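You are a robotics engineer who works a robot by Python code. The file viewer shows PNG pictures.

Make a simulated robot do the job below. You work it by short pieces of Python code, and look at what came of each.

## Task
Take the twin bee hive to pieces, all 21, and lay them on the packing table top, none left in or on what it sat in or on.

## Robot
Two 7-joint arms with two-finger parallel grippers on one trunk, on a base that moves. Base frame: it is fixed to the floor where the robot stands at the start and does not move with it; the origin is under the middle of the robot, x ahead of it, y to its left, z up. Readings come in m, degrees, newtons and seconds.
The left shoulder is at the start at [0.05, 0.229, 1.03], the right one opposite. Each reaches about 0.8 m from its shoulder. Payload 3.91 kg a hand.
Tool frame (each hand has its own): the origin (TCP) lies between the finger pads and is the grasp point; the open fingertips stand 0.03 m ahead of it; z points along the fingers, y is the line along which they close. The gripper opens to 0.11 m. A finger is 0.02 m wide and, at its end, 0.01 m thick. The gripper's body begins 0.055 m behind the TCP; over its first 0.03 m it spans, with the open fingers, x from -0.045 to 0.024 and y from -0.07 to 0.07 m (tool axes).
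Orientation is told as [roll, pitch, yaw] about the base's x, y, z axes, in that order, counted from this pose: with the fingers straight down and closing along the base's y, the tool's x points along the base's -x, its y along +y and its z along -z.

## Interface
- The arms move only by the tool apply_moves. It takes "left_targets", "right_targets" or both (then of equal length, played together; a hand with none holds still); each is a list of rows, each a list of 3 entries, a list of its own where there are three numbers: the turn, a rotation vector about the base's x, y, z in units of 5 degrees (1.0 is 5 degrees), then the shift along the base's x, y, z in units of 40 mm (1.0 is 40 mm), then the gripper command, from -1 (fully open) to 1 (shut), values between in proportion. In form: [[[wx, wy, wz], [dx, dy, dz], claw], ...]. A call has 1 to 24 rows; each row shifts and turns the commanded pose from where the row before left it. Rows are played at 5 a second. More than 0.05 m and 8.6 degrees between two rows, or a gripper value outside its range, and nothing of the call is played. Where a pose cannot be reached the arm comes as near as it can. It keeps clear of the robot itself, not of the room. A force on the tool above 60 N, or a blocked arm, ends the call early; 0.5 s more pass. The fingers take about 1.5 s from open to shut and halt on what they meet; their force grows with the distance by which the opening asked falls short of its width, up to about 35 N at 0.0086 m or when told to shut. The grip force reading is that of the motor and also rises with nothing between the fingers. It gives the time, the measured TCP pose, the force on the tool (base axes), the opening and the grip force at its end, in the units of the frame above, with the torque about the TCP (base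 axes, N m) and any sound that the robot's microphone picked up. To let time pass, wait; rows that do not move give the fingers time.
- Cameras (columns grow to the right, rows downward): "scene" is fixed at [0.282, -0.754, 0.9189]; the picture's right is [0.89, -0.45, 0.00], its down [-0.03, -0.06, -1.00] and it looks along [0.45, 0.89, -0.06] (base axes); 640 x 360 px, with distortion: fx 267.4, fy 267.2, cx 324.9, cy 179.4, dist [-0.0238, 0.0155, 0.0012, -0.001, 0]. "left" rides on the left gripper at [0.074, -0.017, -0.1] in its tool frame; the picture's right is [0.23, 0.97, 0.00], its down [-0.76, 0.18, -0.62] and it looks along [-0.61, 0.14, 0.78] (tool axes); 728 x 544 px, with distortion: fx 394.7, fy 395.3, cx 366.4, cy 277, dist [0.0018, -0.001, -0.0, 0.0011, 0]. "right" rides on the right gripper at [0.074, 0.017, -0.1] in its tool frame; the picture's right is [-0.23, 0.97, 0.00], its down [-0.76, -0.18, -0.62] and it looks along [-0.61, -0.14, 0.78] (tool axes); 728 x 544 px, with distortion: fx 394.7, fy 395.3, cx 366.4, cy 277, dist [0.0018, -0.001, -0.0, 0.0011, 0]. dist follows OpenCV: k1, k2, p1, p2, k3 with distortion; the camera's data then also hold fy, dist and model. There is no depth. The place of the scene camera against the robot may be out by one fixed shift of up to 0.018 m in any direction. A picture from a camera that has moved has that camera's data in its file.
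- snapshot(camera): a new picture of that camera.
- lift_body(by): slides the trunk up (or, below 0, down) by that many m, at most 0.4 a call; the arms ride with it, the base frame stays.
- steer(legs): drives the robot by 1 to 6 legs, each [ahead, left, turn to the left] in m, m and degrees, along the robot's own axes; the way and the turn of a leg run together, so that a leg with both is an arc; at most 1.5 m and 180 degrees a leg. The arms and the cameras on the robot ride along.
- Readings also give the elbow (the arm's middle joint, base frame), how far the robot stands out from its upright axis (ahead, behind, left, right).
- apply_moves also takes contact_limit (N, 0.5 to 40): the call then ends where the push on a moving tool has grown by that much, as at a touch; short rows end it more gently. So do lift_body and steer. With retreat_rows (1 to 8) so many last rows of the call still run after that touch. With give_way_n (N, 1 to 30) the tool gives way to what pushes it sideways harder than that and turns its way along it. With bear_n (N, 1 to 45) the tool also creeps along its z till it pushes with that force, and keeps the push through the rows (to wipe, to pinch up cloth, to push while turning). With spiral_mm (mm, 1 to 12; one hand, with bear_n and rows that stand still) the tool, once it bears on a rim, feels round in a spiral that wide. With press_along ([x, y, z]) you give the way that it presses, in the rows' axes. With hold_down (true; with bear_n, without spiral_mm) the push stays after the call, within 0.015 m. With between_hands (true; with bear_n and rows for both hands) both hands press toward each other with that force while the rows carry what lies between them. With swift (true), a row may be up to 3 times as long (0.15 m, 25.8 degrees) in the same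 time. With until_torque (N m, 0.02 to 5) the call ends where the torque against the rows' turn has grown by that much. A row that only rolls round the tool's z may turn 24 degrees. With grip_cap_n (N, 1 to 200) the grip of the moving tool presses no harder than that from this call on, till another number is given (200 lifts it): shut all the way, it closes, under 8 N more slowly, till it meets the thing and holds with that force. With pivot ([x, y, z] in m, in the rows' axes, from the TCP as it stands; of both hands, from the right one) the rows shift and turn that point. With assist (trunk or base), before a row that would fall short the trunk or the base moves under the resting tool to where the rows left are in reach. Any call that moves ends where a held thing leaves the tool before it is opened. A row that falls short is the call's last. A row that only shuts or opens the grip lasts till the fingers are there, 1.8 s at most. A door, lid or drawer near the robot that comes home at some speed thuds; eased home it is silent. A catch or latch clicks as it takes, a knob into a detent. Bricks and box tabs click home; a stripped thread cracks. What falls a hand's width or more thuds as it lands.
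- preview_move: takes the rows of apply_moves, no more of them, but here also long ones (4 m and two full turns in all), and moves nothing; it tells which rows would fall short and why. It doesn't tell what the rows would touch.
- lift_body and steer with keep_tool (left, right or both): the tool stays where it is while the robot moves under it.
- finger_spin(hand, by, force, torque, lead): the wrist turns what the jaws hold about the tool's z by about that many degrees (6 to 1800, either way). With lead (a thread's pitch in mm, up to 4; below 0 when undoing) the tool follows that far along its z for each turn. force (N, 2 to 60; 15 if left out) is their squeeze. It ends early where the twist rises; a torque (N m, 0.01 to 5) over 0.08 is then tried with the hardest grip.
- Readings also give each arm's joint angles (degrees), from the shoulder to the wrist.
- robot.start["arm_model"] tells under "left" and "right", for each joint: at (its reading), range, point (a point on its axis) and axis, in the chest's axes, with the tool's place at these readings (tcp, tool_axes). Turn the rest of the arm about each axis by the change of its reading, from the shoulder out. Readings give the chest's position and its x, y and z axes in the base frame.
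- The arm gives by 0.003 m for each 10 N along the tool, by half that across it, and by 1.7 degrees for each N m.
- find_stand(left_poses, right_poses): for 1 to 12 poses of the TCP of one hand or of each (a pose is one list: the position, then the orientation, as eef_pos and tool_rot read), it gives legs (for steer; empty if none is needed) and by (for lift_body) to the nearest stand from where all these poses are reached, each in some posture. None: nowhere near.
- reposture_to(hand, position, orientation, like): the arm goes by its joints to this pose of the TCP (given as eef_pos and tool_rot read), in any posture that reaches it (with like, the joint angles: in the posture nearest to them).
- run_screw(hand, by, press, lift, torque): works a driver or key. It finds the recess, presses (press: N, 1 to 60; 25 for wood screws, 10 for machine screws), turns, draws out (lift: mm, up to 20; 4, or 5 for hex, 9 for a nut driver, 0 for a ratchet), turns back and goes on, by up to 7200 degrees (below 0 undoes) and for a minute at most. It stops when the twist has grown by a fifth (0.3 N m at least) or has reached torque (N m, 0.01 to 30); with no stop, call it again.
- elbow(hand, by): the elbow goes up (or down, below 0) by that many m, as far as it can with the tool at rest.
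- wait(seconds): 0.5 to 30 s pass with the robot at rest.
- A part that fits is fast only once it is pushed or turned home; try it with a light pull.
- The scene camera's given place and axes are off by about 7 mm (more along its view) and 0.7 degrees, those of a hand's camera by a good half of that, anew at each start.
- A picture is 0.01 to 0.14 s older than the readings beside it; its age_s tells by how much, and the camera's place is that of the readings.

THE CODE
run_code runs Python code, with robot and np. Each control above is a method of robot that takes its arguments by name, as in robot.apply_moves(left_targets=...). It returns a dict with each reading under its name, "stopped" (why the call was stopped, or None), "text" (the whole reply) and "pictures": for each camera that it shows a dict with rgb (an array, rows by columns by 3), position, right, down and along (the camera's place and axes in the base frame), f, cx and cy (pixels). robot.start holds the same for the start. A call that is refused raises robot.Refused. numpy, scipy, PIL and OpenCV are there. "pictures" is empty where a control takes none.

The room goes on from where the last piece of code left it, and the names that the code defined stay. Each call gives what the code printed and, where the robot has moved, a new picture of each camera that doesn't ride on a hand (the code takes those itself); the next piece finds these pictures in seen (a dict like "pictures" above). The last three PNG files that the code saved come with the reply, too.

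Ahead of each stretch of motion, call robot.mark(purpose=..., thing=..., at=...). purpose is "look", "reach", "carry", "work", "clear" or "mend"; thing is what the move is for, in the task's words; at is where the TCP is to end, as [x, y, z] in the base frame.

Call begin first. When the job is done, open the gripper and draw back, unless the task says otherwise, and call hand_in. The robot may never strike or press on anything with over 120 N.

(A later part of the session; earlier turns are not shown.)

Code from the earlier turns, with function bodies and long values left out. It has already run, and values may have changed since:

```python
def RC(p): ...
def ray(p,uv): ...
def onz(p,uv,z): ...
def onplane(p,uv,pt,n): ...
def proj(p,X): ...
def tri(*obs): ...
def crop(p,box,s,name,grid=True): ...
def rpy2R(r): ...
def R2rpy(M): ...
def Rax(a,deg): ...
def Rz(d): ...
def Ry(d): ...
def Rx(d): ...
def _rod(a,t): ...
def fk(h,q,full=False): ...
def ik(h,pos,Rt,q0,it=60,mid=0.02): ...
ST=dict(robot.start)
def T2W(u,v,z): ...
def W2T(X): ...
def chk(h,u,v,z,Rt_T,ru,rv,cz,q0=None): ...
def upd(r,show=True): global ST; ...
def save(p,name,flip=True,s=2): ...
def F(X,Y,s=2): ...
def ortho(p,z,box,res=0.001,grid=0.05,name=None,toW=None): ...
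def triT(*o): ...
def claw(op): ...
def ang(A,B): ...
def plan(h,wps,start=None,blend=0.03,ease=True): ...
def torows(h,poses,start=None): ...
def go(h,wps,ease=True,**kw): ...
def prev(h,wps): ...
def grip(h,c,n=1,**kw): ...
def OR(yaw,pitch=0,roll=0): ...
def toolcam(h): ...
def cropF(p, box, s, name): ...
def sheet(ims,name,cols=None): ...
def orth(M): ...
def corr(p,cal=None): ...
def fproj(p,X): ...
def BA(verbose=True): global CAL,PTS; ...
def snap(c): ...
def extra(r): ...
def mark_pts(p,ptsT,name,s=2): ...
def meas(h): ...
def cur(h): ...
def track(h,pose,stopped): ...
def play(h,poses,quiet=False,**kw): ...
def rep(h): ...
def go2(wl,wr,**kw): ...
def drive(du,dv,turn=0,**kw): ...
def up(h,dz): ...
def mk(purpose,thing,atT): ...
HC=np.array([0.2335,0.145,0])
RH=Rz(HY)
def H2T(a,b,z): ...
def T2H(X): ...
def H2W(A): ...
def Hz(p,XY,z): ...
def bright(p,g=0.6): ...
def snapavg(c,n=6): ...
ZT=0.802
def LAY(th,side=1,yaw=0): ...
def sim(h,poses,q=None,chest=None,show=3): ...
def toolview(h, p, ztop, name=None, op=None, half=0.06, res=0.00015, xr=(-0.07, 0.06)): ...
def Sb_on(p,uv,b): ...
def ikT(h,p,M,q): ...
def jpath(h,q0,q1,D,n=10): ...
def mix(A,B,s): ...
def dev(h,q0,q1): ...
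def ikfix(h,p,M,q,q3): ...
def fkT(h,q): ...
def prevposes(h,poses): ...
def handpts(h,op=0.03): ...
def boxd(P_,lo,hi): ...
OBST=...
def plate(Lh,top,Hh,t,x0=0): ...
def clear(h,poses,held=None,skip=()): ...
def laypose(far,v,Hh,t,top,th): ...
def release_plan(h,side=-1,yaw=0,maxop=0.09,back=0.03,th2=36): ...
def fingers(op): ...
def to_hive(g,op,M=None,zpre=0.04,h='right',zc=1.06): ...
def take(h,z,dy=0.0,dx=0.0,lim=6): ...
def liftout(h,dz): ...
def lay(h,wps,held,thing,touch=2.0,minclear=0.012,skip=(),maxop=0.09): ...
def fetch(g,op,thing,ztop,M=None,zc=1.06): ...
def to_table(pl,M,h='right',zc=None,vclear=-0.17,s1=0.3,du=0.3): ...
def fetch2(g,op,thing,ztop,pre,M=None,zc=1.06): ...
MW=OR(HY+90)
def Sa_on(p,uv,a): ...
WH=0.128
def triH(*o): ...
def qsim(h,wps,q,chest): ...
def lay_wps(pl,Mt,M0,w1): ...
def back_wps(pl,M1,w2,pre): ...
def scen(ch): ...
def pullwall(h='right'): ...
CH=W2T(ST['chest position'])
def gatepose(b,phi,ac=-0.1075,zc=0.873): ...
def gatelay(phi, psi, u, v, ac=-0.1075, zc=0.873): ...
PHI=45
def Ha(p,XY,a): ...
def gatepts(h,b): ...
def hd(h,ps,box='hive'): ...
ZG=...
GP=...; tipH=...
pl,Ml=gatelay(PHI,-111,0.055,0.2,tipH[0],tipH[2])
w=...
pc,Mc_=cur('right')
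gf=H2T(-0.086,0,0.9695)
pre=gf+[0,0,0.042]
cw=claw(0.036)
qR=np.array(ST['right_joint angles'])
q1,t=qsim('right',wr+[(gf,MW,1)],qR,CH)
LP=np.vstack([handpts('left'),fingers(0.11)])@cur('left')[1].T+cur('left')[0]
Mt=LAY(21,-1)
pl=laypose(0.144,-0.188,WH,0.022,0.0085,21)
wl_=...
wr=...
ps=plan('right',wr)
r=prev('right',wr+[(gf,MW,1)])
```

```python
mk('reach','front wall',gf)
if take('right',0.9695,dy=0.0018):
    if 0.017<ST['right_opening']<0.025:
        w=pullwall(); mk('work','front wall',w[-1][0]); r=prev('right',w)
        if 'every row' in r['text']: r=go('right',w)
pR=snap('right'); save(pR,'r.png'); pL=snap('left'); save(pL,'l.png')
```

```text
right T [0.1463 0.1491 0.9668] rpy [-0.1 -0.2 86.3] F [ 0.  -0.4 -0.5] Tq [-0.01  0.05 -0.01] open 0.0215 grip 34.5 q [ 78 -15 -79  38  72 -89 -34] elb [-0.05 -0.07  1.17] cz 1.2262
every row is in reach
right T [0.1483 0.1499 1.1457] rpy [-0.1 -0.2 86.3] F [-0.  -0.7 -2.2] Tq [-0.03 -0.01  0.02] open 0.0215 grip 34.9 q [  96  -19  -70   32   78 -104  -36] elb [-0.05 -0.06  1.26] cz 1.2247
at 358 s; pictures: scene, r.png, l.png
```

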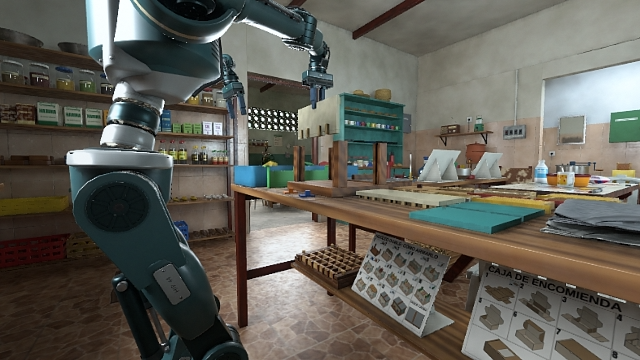

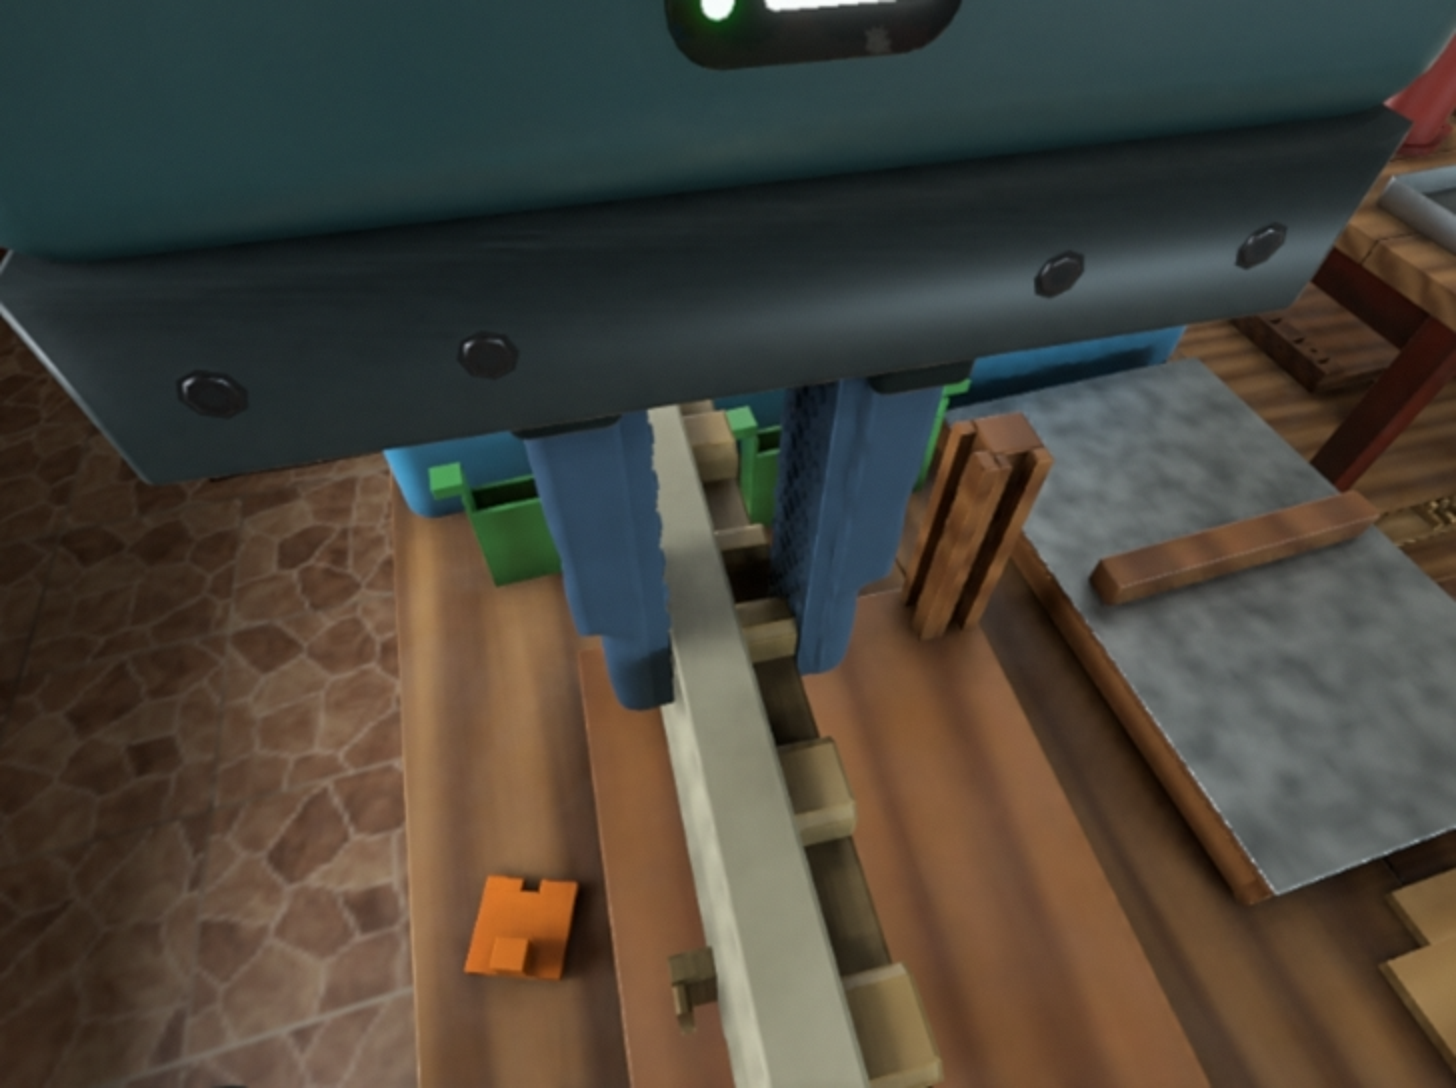

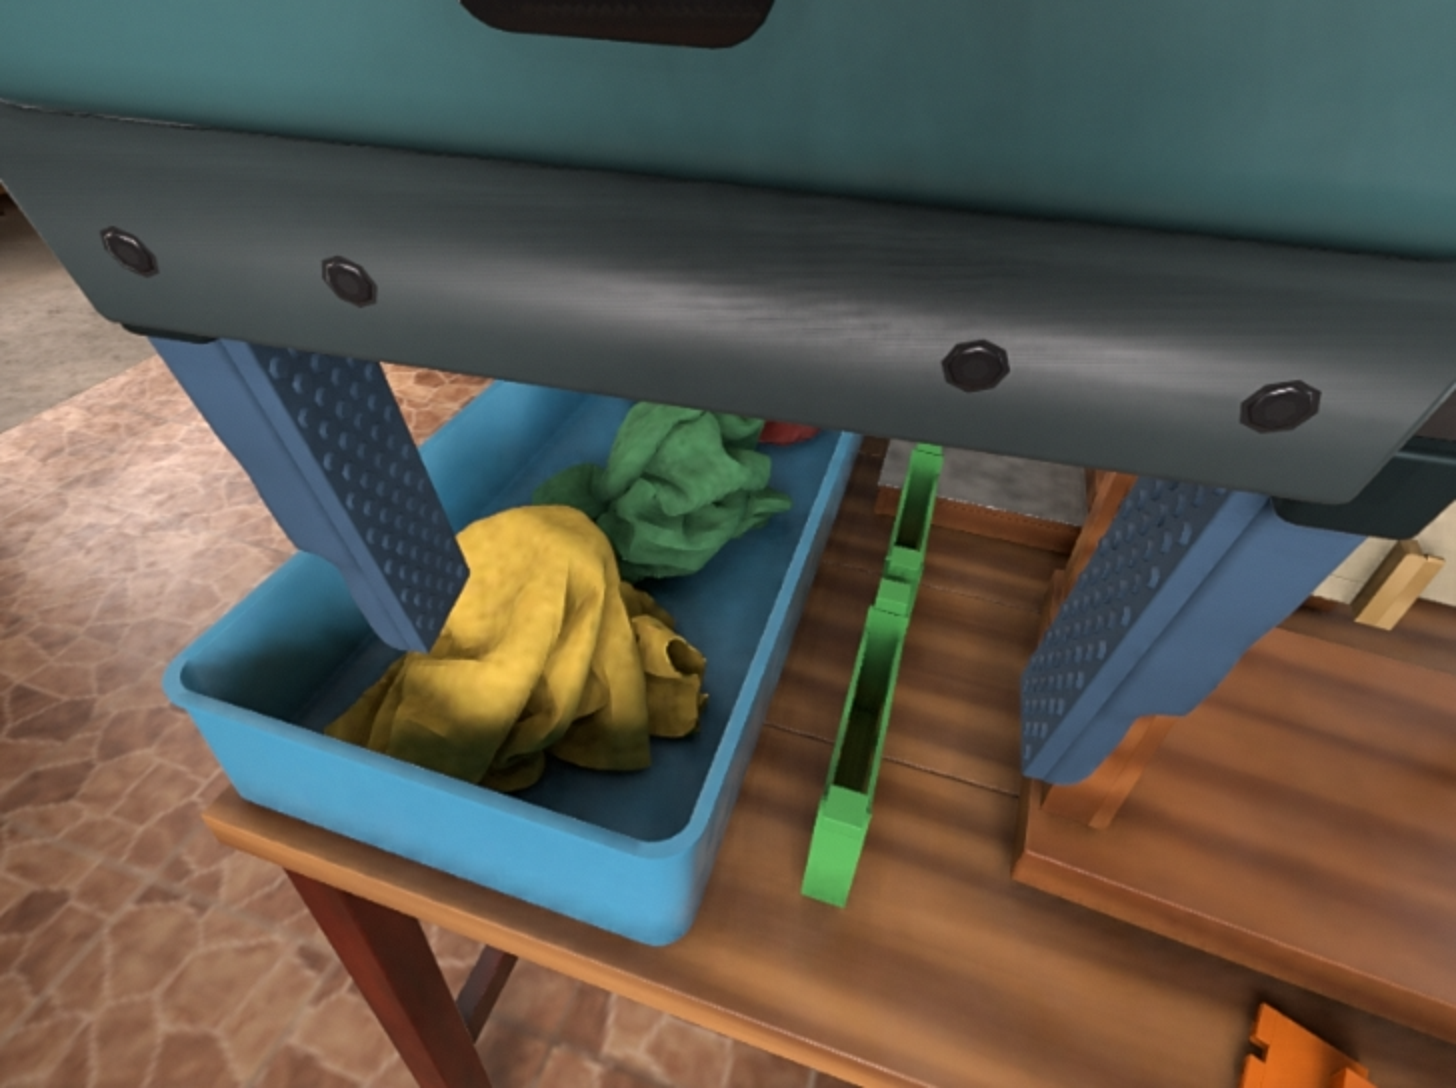

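```python
top=0.9668-0.9615; th=21; s,c=np.sin(np.radians(th)),np.cos(np.radians(th)); D=top+WH
Mt=LAY(th,-1); pl=np.array([0.139-(D*c-0.020*s),-0.187,ZT+D*s+0.020*c]); print(pl)
held=np.vstack([plate(0.288,top,WH,0.022),[[x,0.020,z] for x in (-0.102,-0.04,0.04,0.102) for z in (D,D-0.035)]])
OBST['backwall']=('T',(0.155,-0.338,0.8),(0.284,-0.05,0.825)); OBST['sidewall']=('T',(0.032,-0.507,0.8),(0.29,-0.355,0.815))
w=[((0.13,-0.19,1.15),mix(MW,Mt,0.2),1),((0.085,-0.2,1.0),mix(MW,Mt,0.6),1),(pl+[-0.002,0,0.06],Mt,1,0.035),(pl+[0,0,0.007],Mt,1,0.02)]
qR=np.array(ST['right_joint angles']); print(qsim('right',w,qR,CH)); ps=plan('right',w); clear('right',ps,held)
W_=held@Mt.T+pl; print(W_.min(0),W_.max(0))
print([int(1000*float(boxd((held@M.T+p-HC)@RH,*OBST['hive'][1:]))) for p,M,c in ps])
print([int(1000*float(boxd((held@M.T+p),*OBST['backwall'][1:]))) for p,M,c in ps])
r=prev('right',w+[(pl+[0,0,-0.01],Mt)])
```

```text
[ 0.02172109 -0.187       0.86844206]
(array([ 32.86934551,  60.6019221 , -89.75085918, 120.88586129,
       -39.85363552, -66.25988205,  18.42863504]), 'err 0.000 dq 19 q3min -89 q4 40..133 q5 -39..80 q6 -106..-65 q7 -38..18')
clear {'held-hive': (0.022, 19), 'held-base': (0.016, 19), 'held-table': (0.007, 19), 'held-backwall': (0.013, 19), 'held-sidewall': (0.024, 19)} of 20
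[ 0.02272702 -0.331       0.802     ] [ 0.15010941 -0.043       0.87681209]
[26, 25, 26, 26, 27, 27, 28, 31, 29, 27, 29, 32, 33, 30, 27, 24, 22, 22, 22, 22]
[192, 188, 189, 189, 189, 189, 190, 190, 183, 156, 121, 88, 63, 51, 44, 40, 31, 18, 13, 12]
every row is in reach
at 358 s; pictures: scene
```

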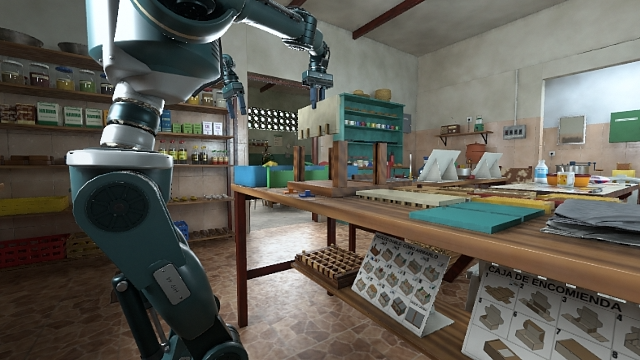

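```python
mk('carry','front wall',pl); r=go('right',w)
if not r['stopped']:
    r=go('right',[(up('right',-0.014),None,1,0.003)],ease=False,contact_limit=2.0); print(r['stopped'])
pR=snap('right'); save(pR,'r.png'); crop(snap('scene'),(280,140,520,260),5,'s.png',grid=False)
print(release_plan('right',th2=32,back=0.03)[0])
```

```text
right T [ 0.0212 -0.1881  0.874 ] rpy [-69.1  -0.1  90. ] F [-0.1  0.4 -2.8] Tq [0.   0.15 0.02] open 0.0215 grip 35.3 q [ 33  60 -90 120 -40 -66  19] elb [-0.25 -0.43  1.08] cz 1.2274
STOPPED stopped in row 5 (right hand): the force on the tool changed by as much as was asked; the 
right T [ 0.0218 -0.1887  0.867 ] rpy [-69.4   0.2  89.8] F [-0.   0.5 -1. ] Tq [0.   0.03 0.03] open 0.0215 grip 34.9 q [ 34  59 -92 119 -41 -67  20] elb [-0.24 -0.44  1.08] cz 1.2258
stopped in row 5 (right hand): the force on the tool changed by as much as was asked; the commanded pose now lies on the row's line, as far along as the tool got
0.09
at 364 s; pictures: scene, r.png, s.png
```

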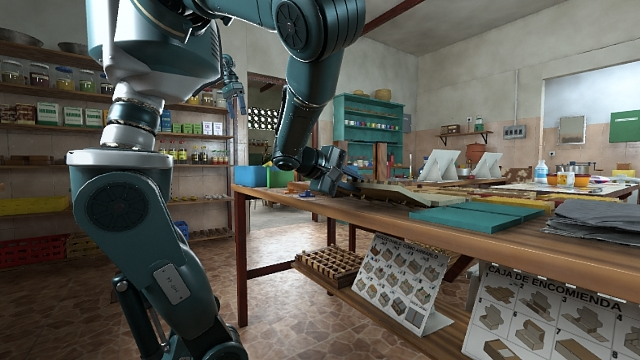

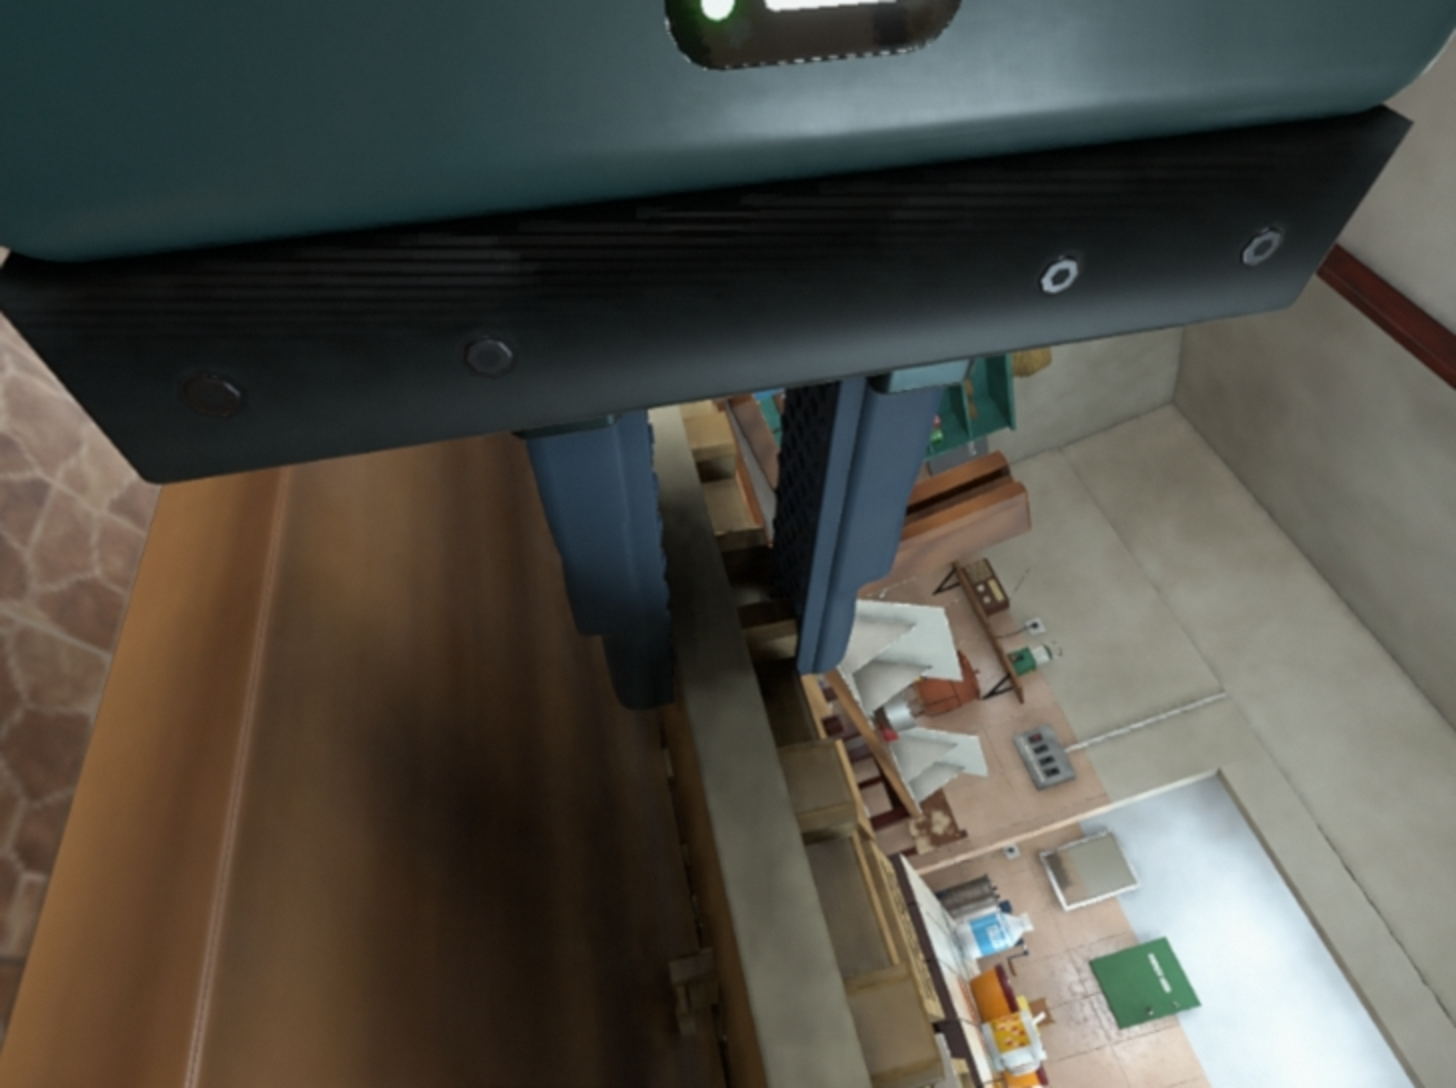

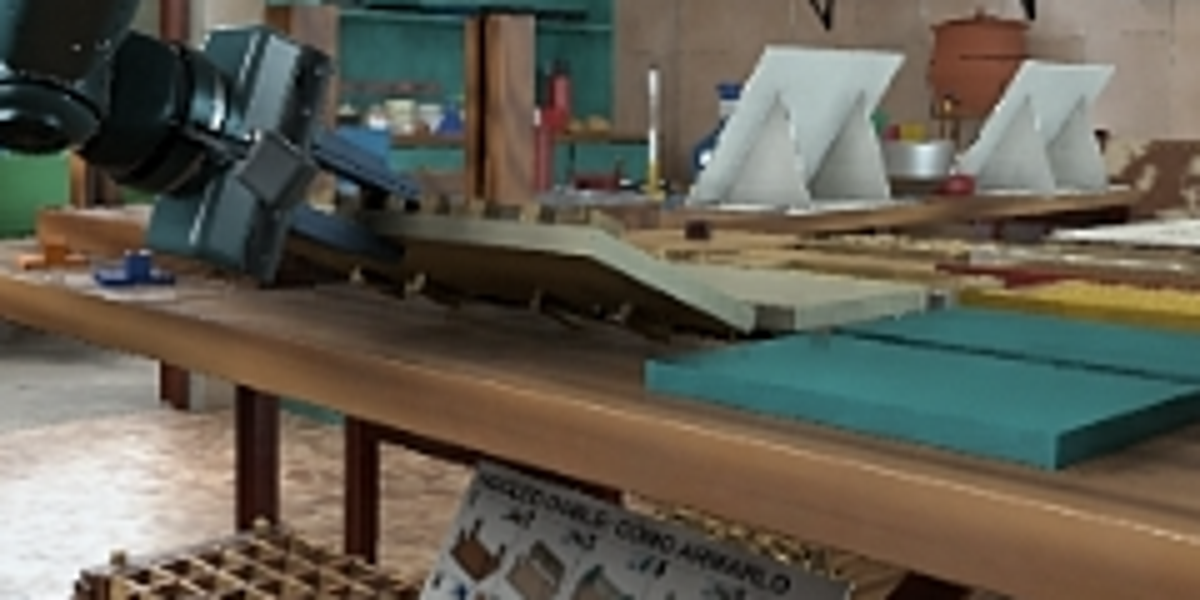

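```python
op,w=release_plan('right',th2=31,back=0.034)
r=prev('right',w)
if 'every row' in r['text']:
    grip('right',claw(op)); mk('clear','front wall',w[-1][0]); r=go('right',w)
pR=snap('right'); save(pR,'r.png'); crop(snap('scene'),(280,140,520,260),5,'s.png',grid=False)
```

```text
every row is in reach
right T [ 0.022  -0.1887  0.8669] rpy [-68.9  -0.2  89.8] F [-0.4 -0.1 -2.1] Tq [-0.02  0.01 -0.03] open 0.0894 grip 0.4 q [ 34  60 -92 119 -41 -66  20] elb [-0.25 -0.43  1.08] cz 1.2258
right T [-0.0012 -0.1882  0.8689] rpy [-58.7  -0.2  89.8] F [ 0.4  0.1 -0.2] Tq [-0.   -0.02  0.02] open 0.0896 grip 0.1 q [ 36  63 -92 126 -27 -66  13] elb [-0.25 -0.45  1.1 ] cz 1.2258
at 366 s; pictures: scene, r.png, s.png
```

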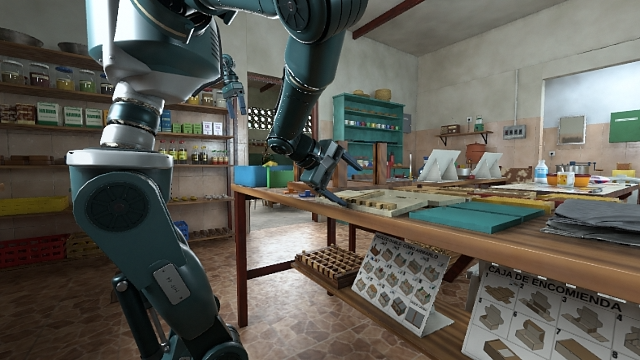

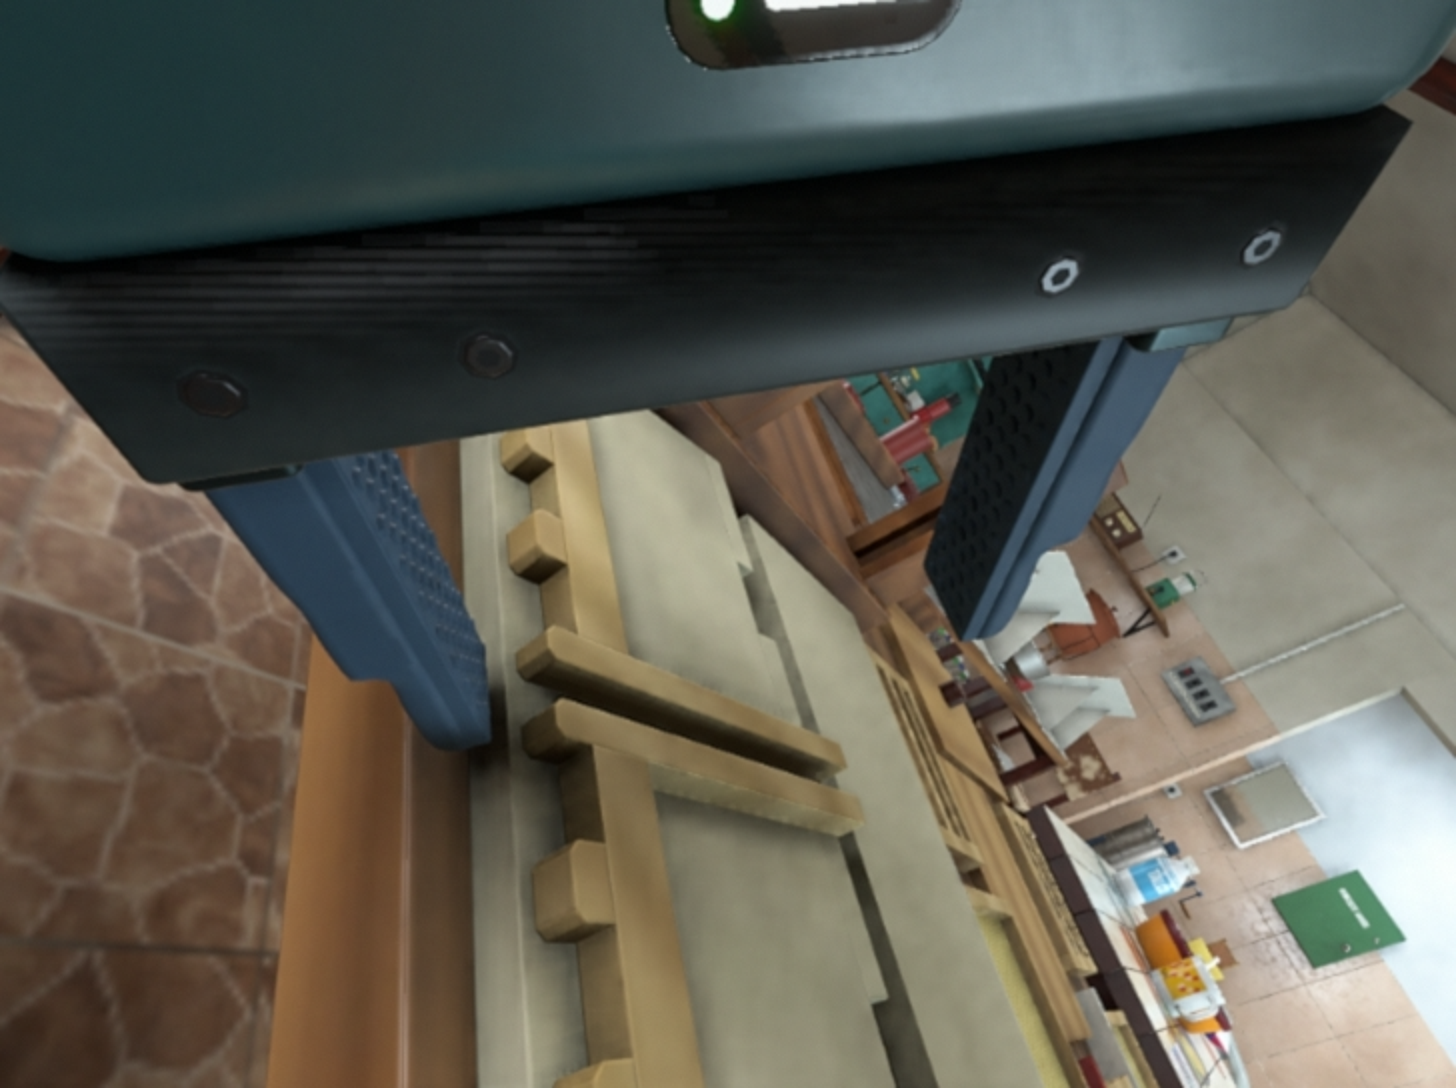

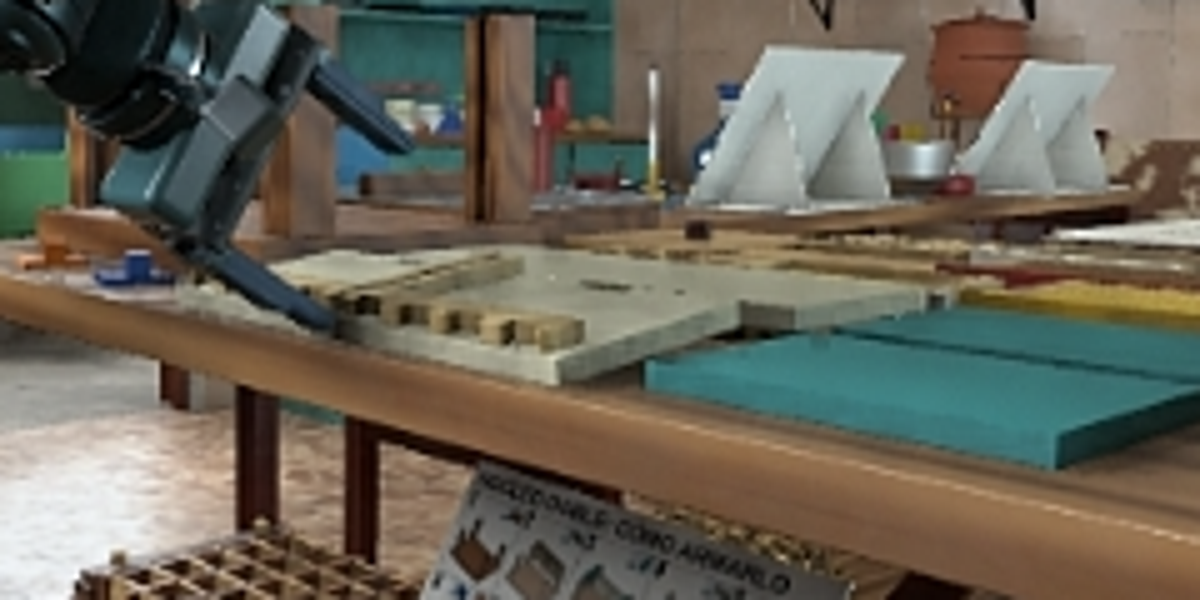

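```python
pc,Mc_=cur('right'); qR=np.array(ST['right_joint angles'])
for pe,Me in [((0.03,-0.13,1.14),OR(8,22)),((0.05,-0.13,1.15),OR(8,25)),((0.04,-0.13,1.12),OR(8,20)),((0.0,-0.13,1.12),OR(8,28))]:
    w=[(pc+[-0.008,0,0.04],Mc_,-1,0.03),((0.03,-0.16,1.02),mix(Mc_,Me,0.5),-1),(pe,Me,-1)]
    print(pe,qsim('right',w,qR,CH)); r=prev('right',w)
```

```text
(0.03, -0.13, 1.14) (array([  68.74988776,   43.69495247,  -45.44856429,  125.67560563,
         72.04564886, -112.8195094 ,   58.68770254]), 'err 0.000 dq 9 q3min -91 q4 125..139 q5 -26..72 q6 -112..-66 q7 9..58')
every row is in reach
(0.05, -0.13, 1.15) (array([  70.12393087,   43.18049968,  -45.86986866,  123.02599506,
         69.28145589, -110.89423836,   55.98013201]), 'err 0.000 dq 9 q3min -91 q4 123..140 q5 -26..69 q6 -110..-66 q7 10..55')
every row is in reach
(0.04, -0.13, 1.12) (array([  66.43160819,   43.26285785,  -46.71744508,  123.25116299,
         69.94104598, -111.39839897,   56.55693088]), 'err 0.000 dq 9 q3min -91 q4 123..139 q5 -26..69 q6 -111..-66 q7 9..56')
every row is in reach
(0.0, -0.13, 1.12) (array([  63.85692883,   48.69641381,  -45.73121598,  137.07984167,
         67.11056588, -108.46691669,   63.51337276]), 'err 0.000 dq 8 q3min -91 q4 127..140 q5 -26..67 q6 -108..-66 q7 10..63')
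every row is in reach
at 366 s; pictures: scene
```

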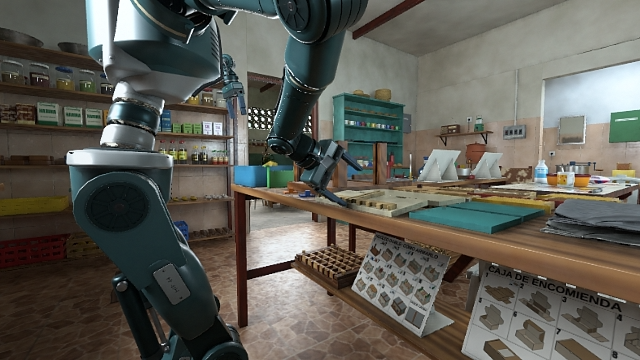

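```python
pe,Me=np.array([0.03,-0.15,1.13]),OR(6,24)
w=[(pc+[-0.008,0,0.04],Mc_,None,0.03),((0.03,-0.17,1.02),mix(Mc_,Me,0.5),-1),(pe,Me,-1)]
r=prev('right',w)
if 'every row' in r['text']:
    mk('clear','front wall',pe); go('right',w)
pR=snap('right'); pL=snap('left'); save(pR,'r.png'); ortho(bright(pR,0.85),0.815,(-0.03,0.72,-0.65,0.4),res=0.0007,name='o.png'); save(snap('scene'),'s.png',flip=False)
```

```text
every row is in reach
right T [ 0.0303 -0.1493  1.1333] rpy [  0.3 -24.3   6.1] F [ 0.3  0.4 -0.5] Tq [-0.    0.04  0.01] open 0.1101 grip 0.1 q [  75   53  -55  128   74 -103   60] elb [-0.15 -0.42  1.18] cz 1.2231
at 370 s; pictures: scene, r.png, o.png, s.png
```

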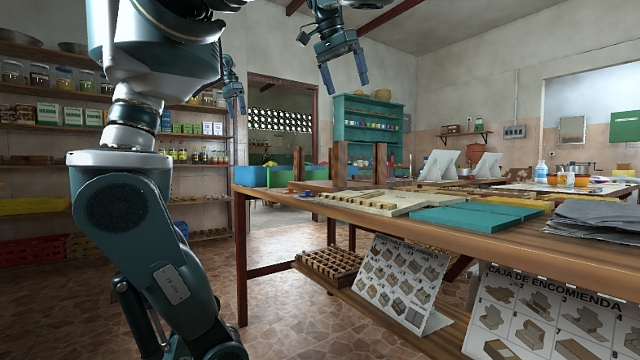

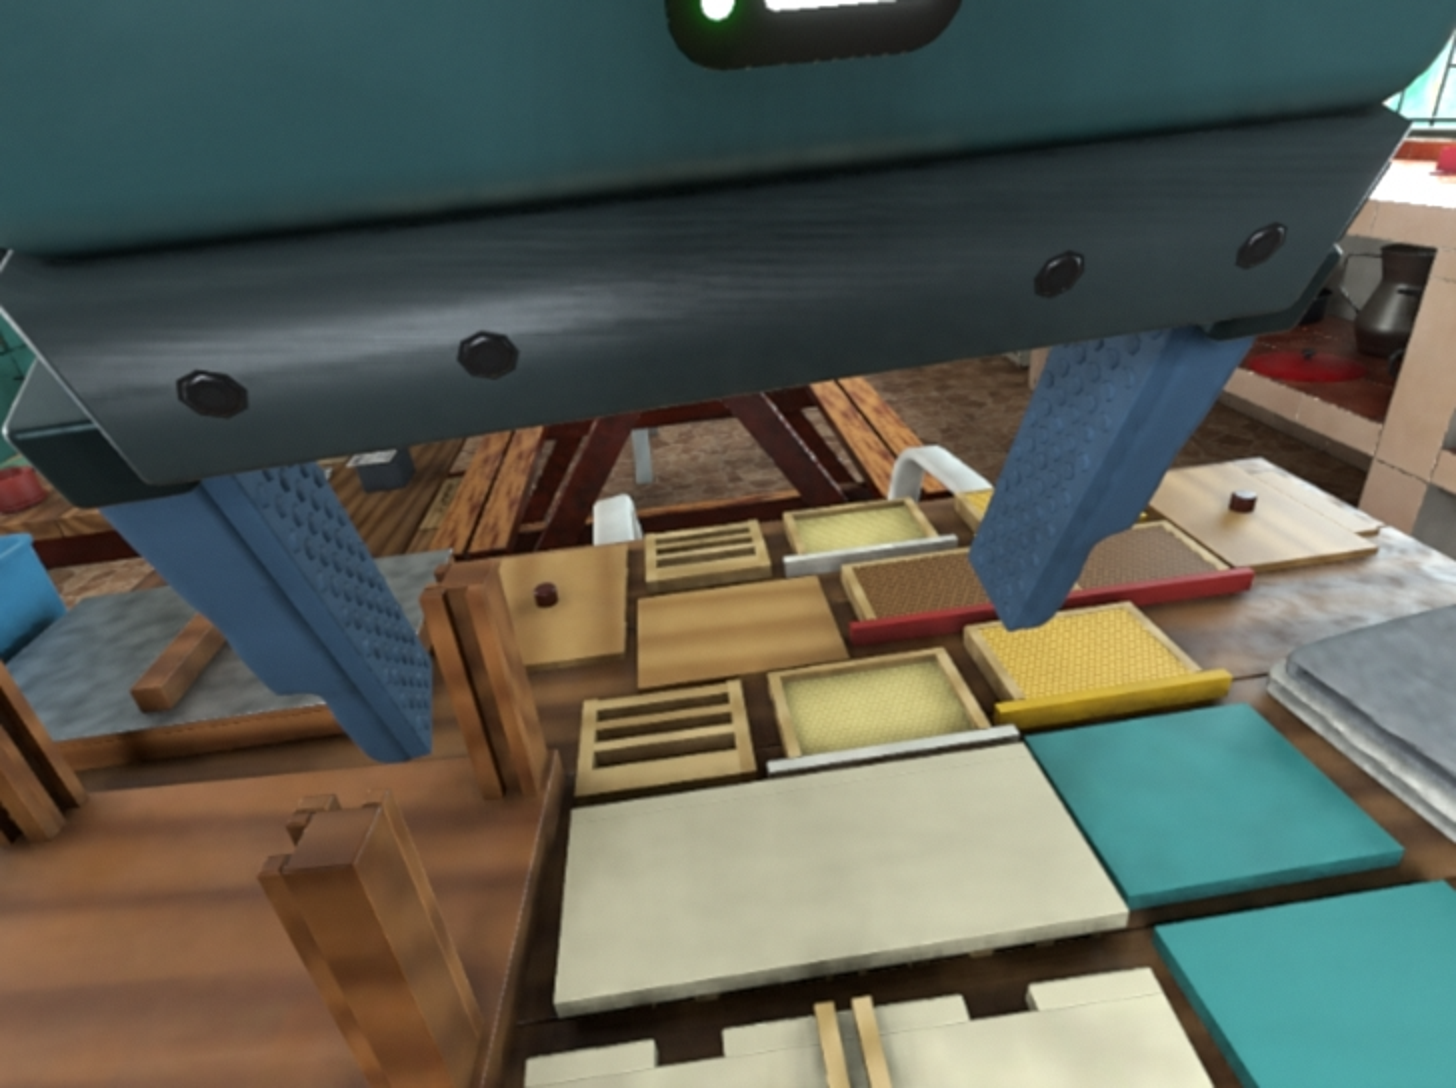

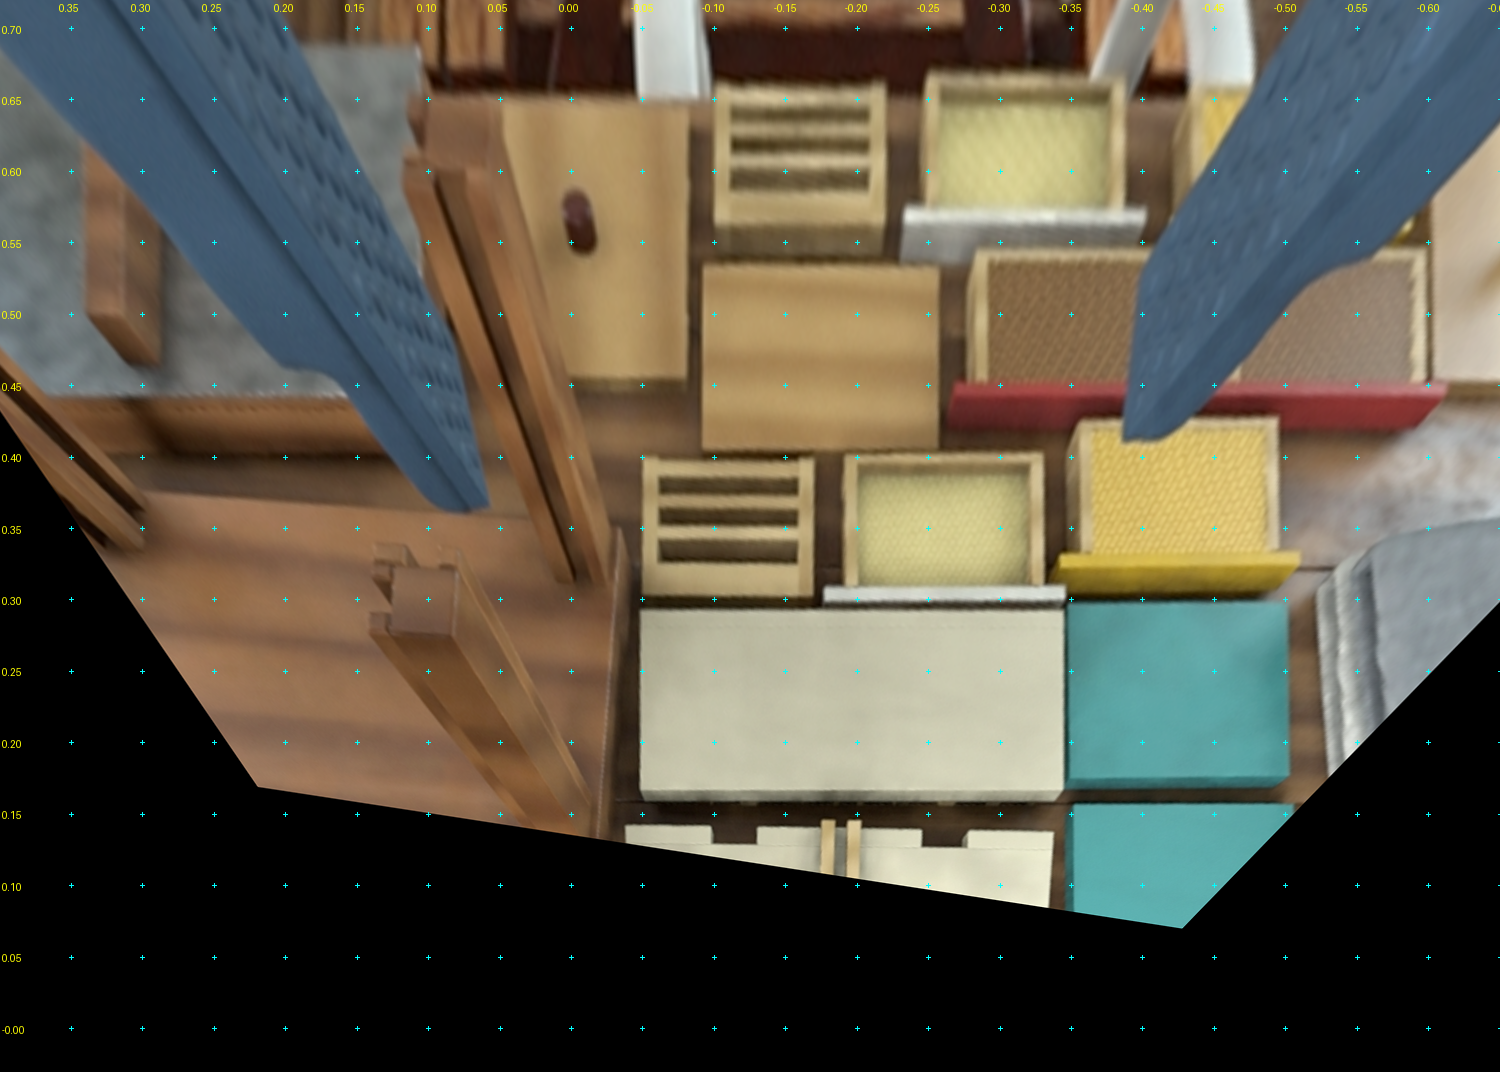

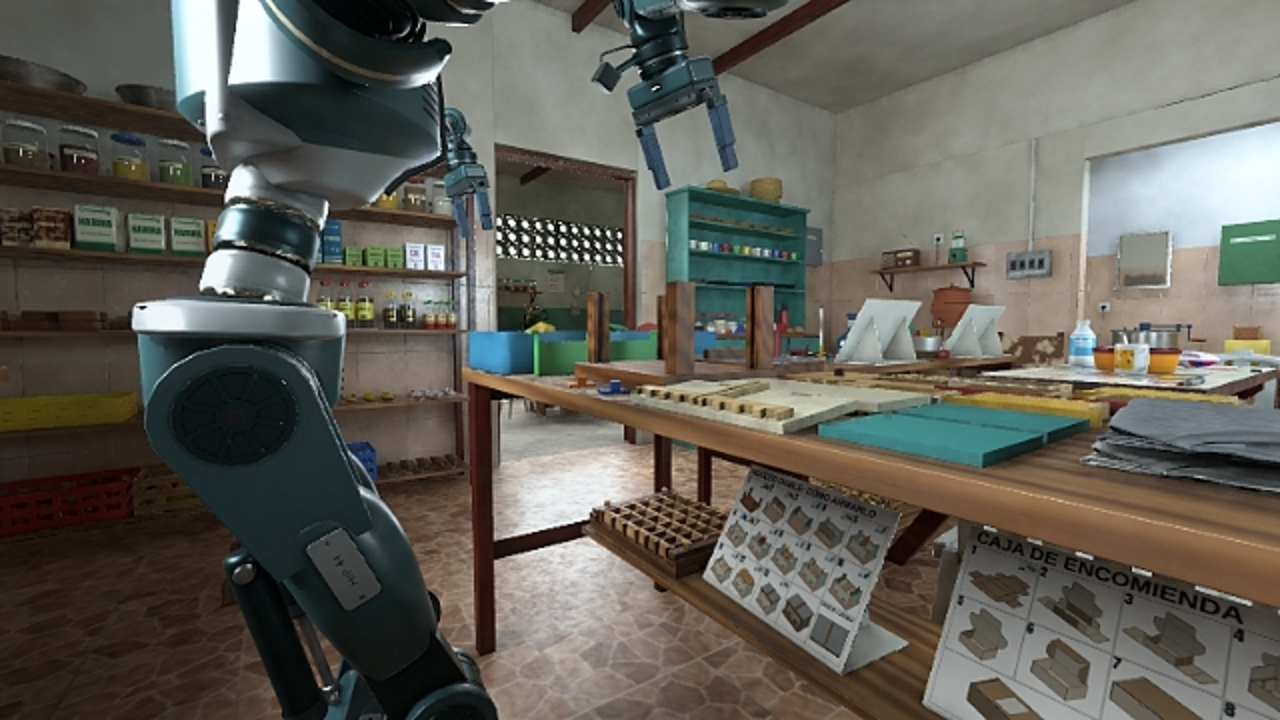

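```python
cropF(bright(pR,0.9),(480,440,1456,820),1.6,'a.png'); crop(snap('scene'),(225,135,640,260),4,'s.png',grid=False); save(pL,'l.png'); rep('left'); rep('right')
```

```text
left T [-0.0599  0.4604  1.1414] rpy [  0.  -12.2   5.2] F [0.1 0.2 0.3] Tq [0.02 0.02 0.03] open 0.1084 grip 0.1 q [ 127   96 -103  126  -86  102 -144] elb [-0.34  0.59  1.21] cz 1.2231
right T [ 0.0303 -0.1493  1.1333] rpy [  0.3 -24.3   6.1] F [ 0.3  0.4 -0.5] Tq [-0.    0.04  0.01] open 0.1101 grip 0.1 q [  75   53  -55  128   74 -103   60] elb [-0.15 -0.42  1.18] cz 1.2231
at 370 s; pictures: a.png, s.png, l.png
```

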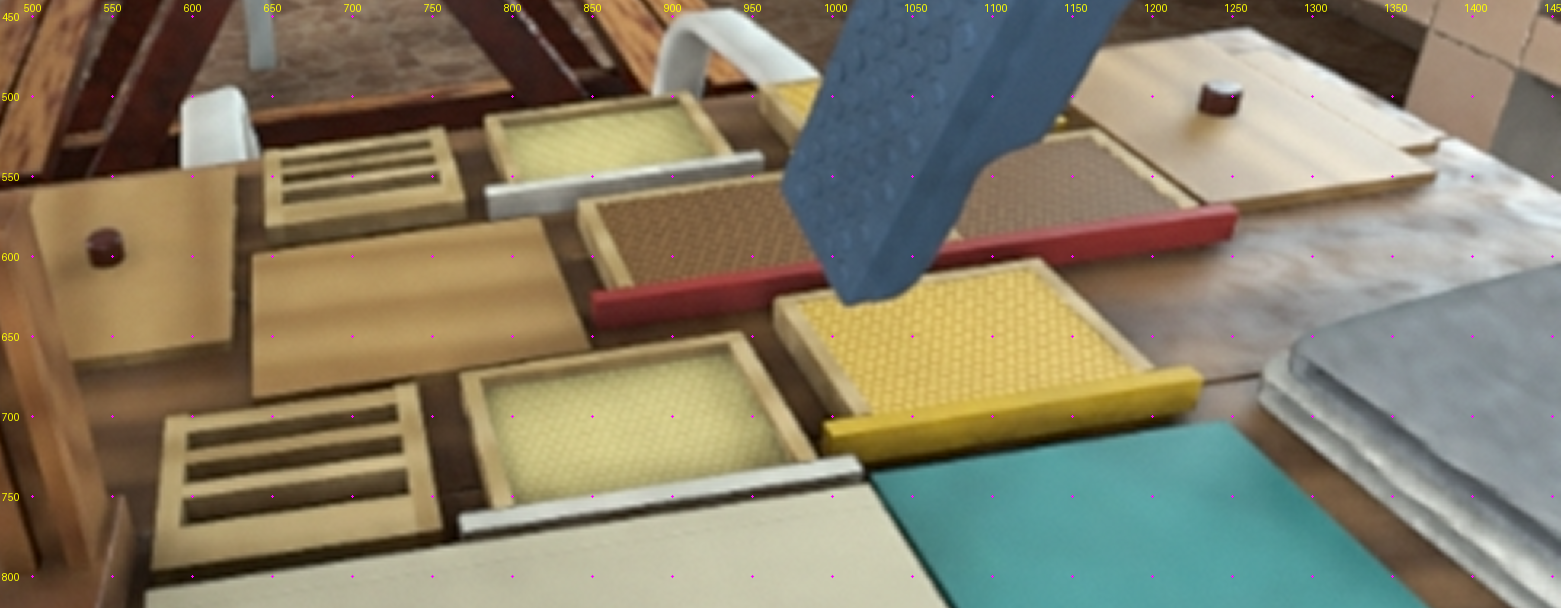

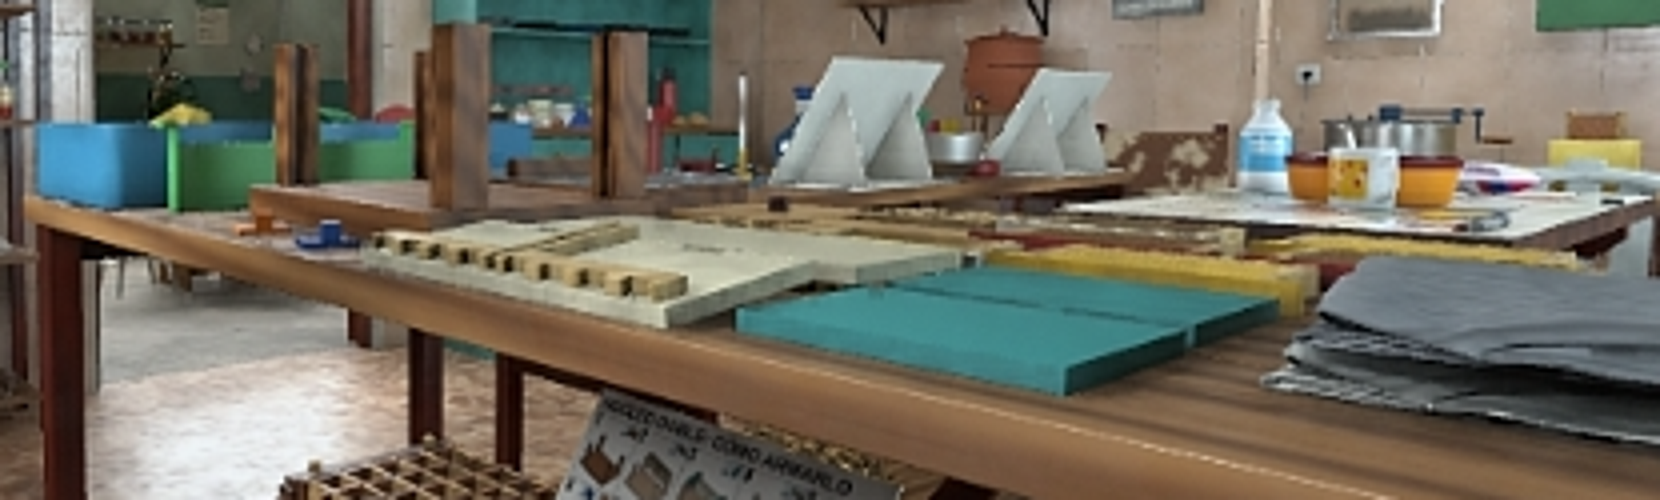

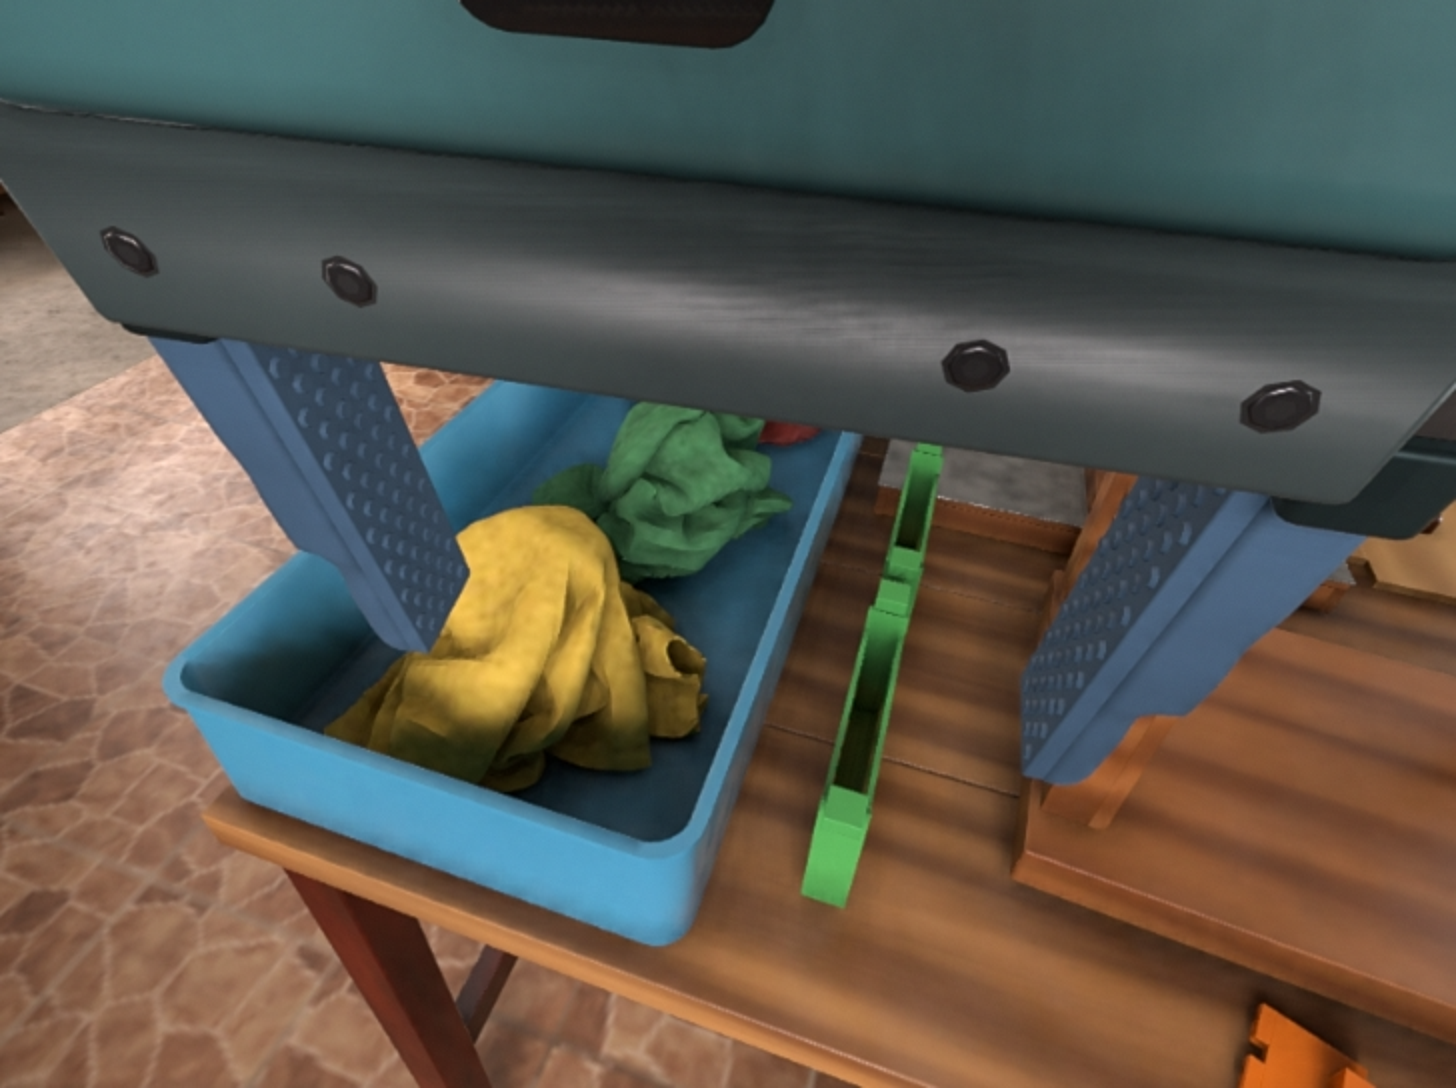

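Request:
hand_in()

```text
Handed in.
```

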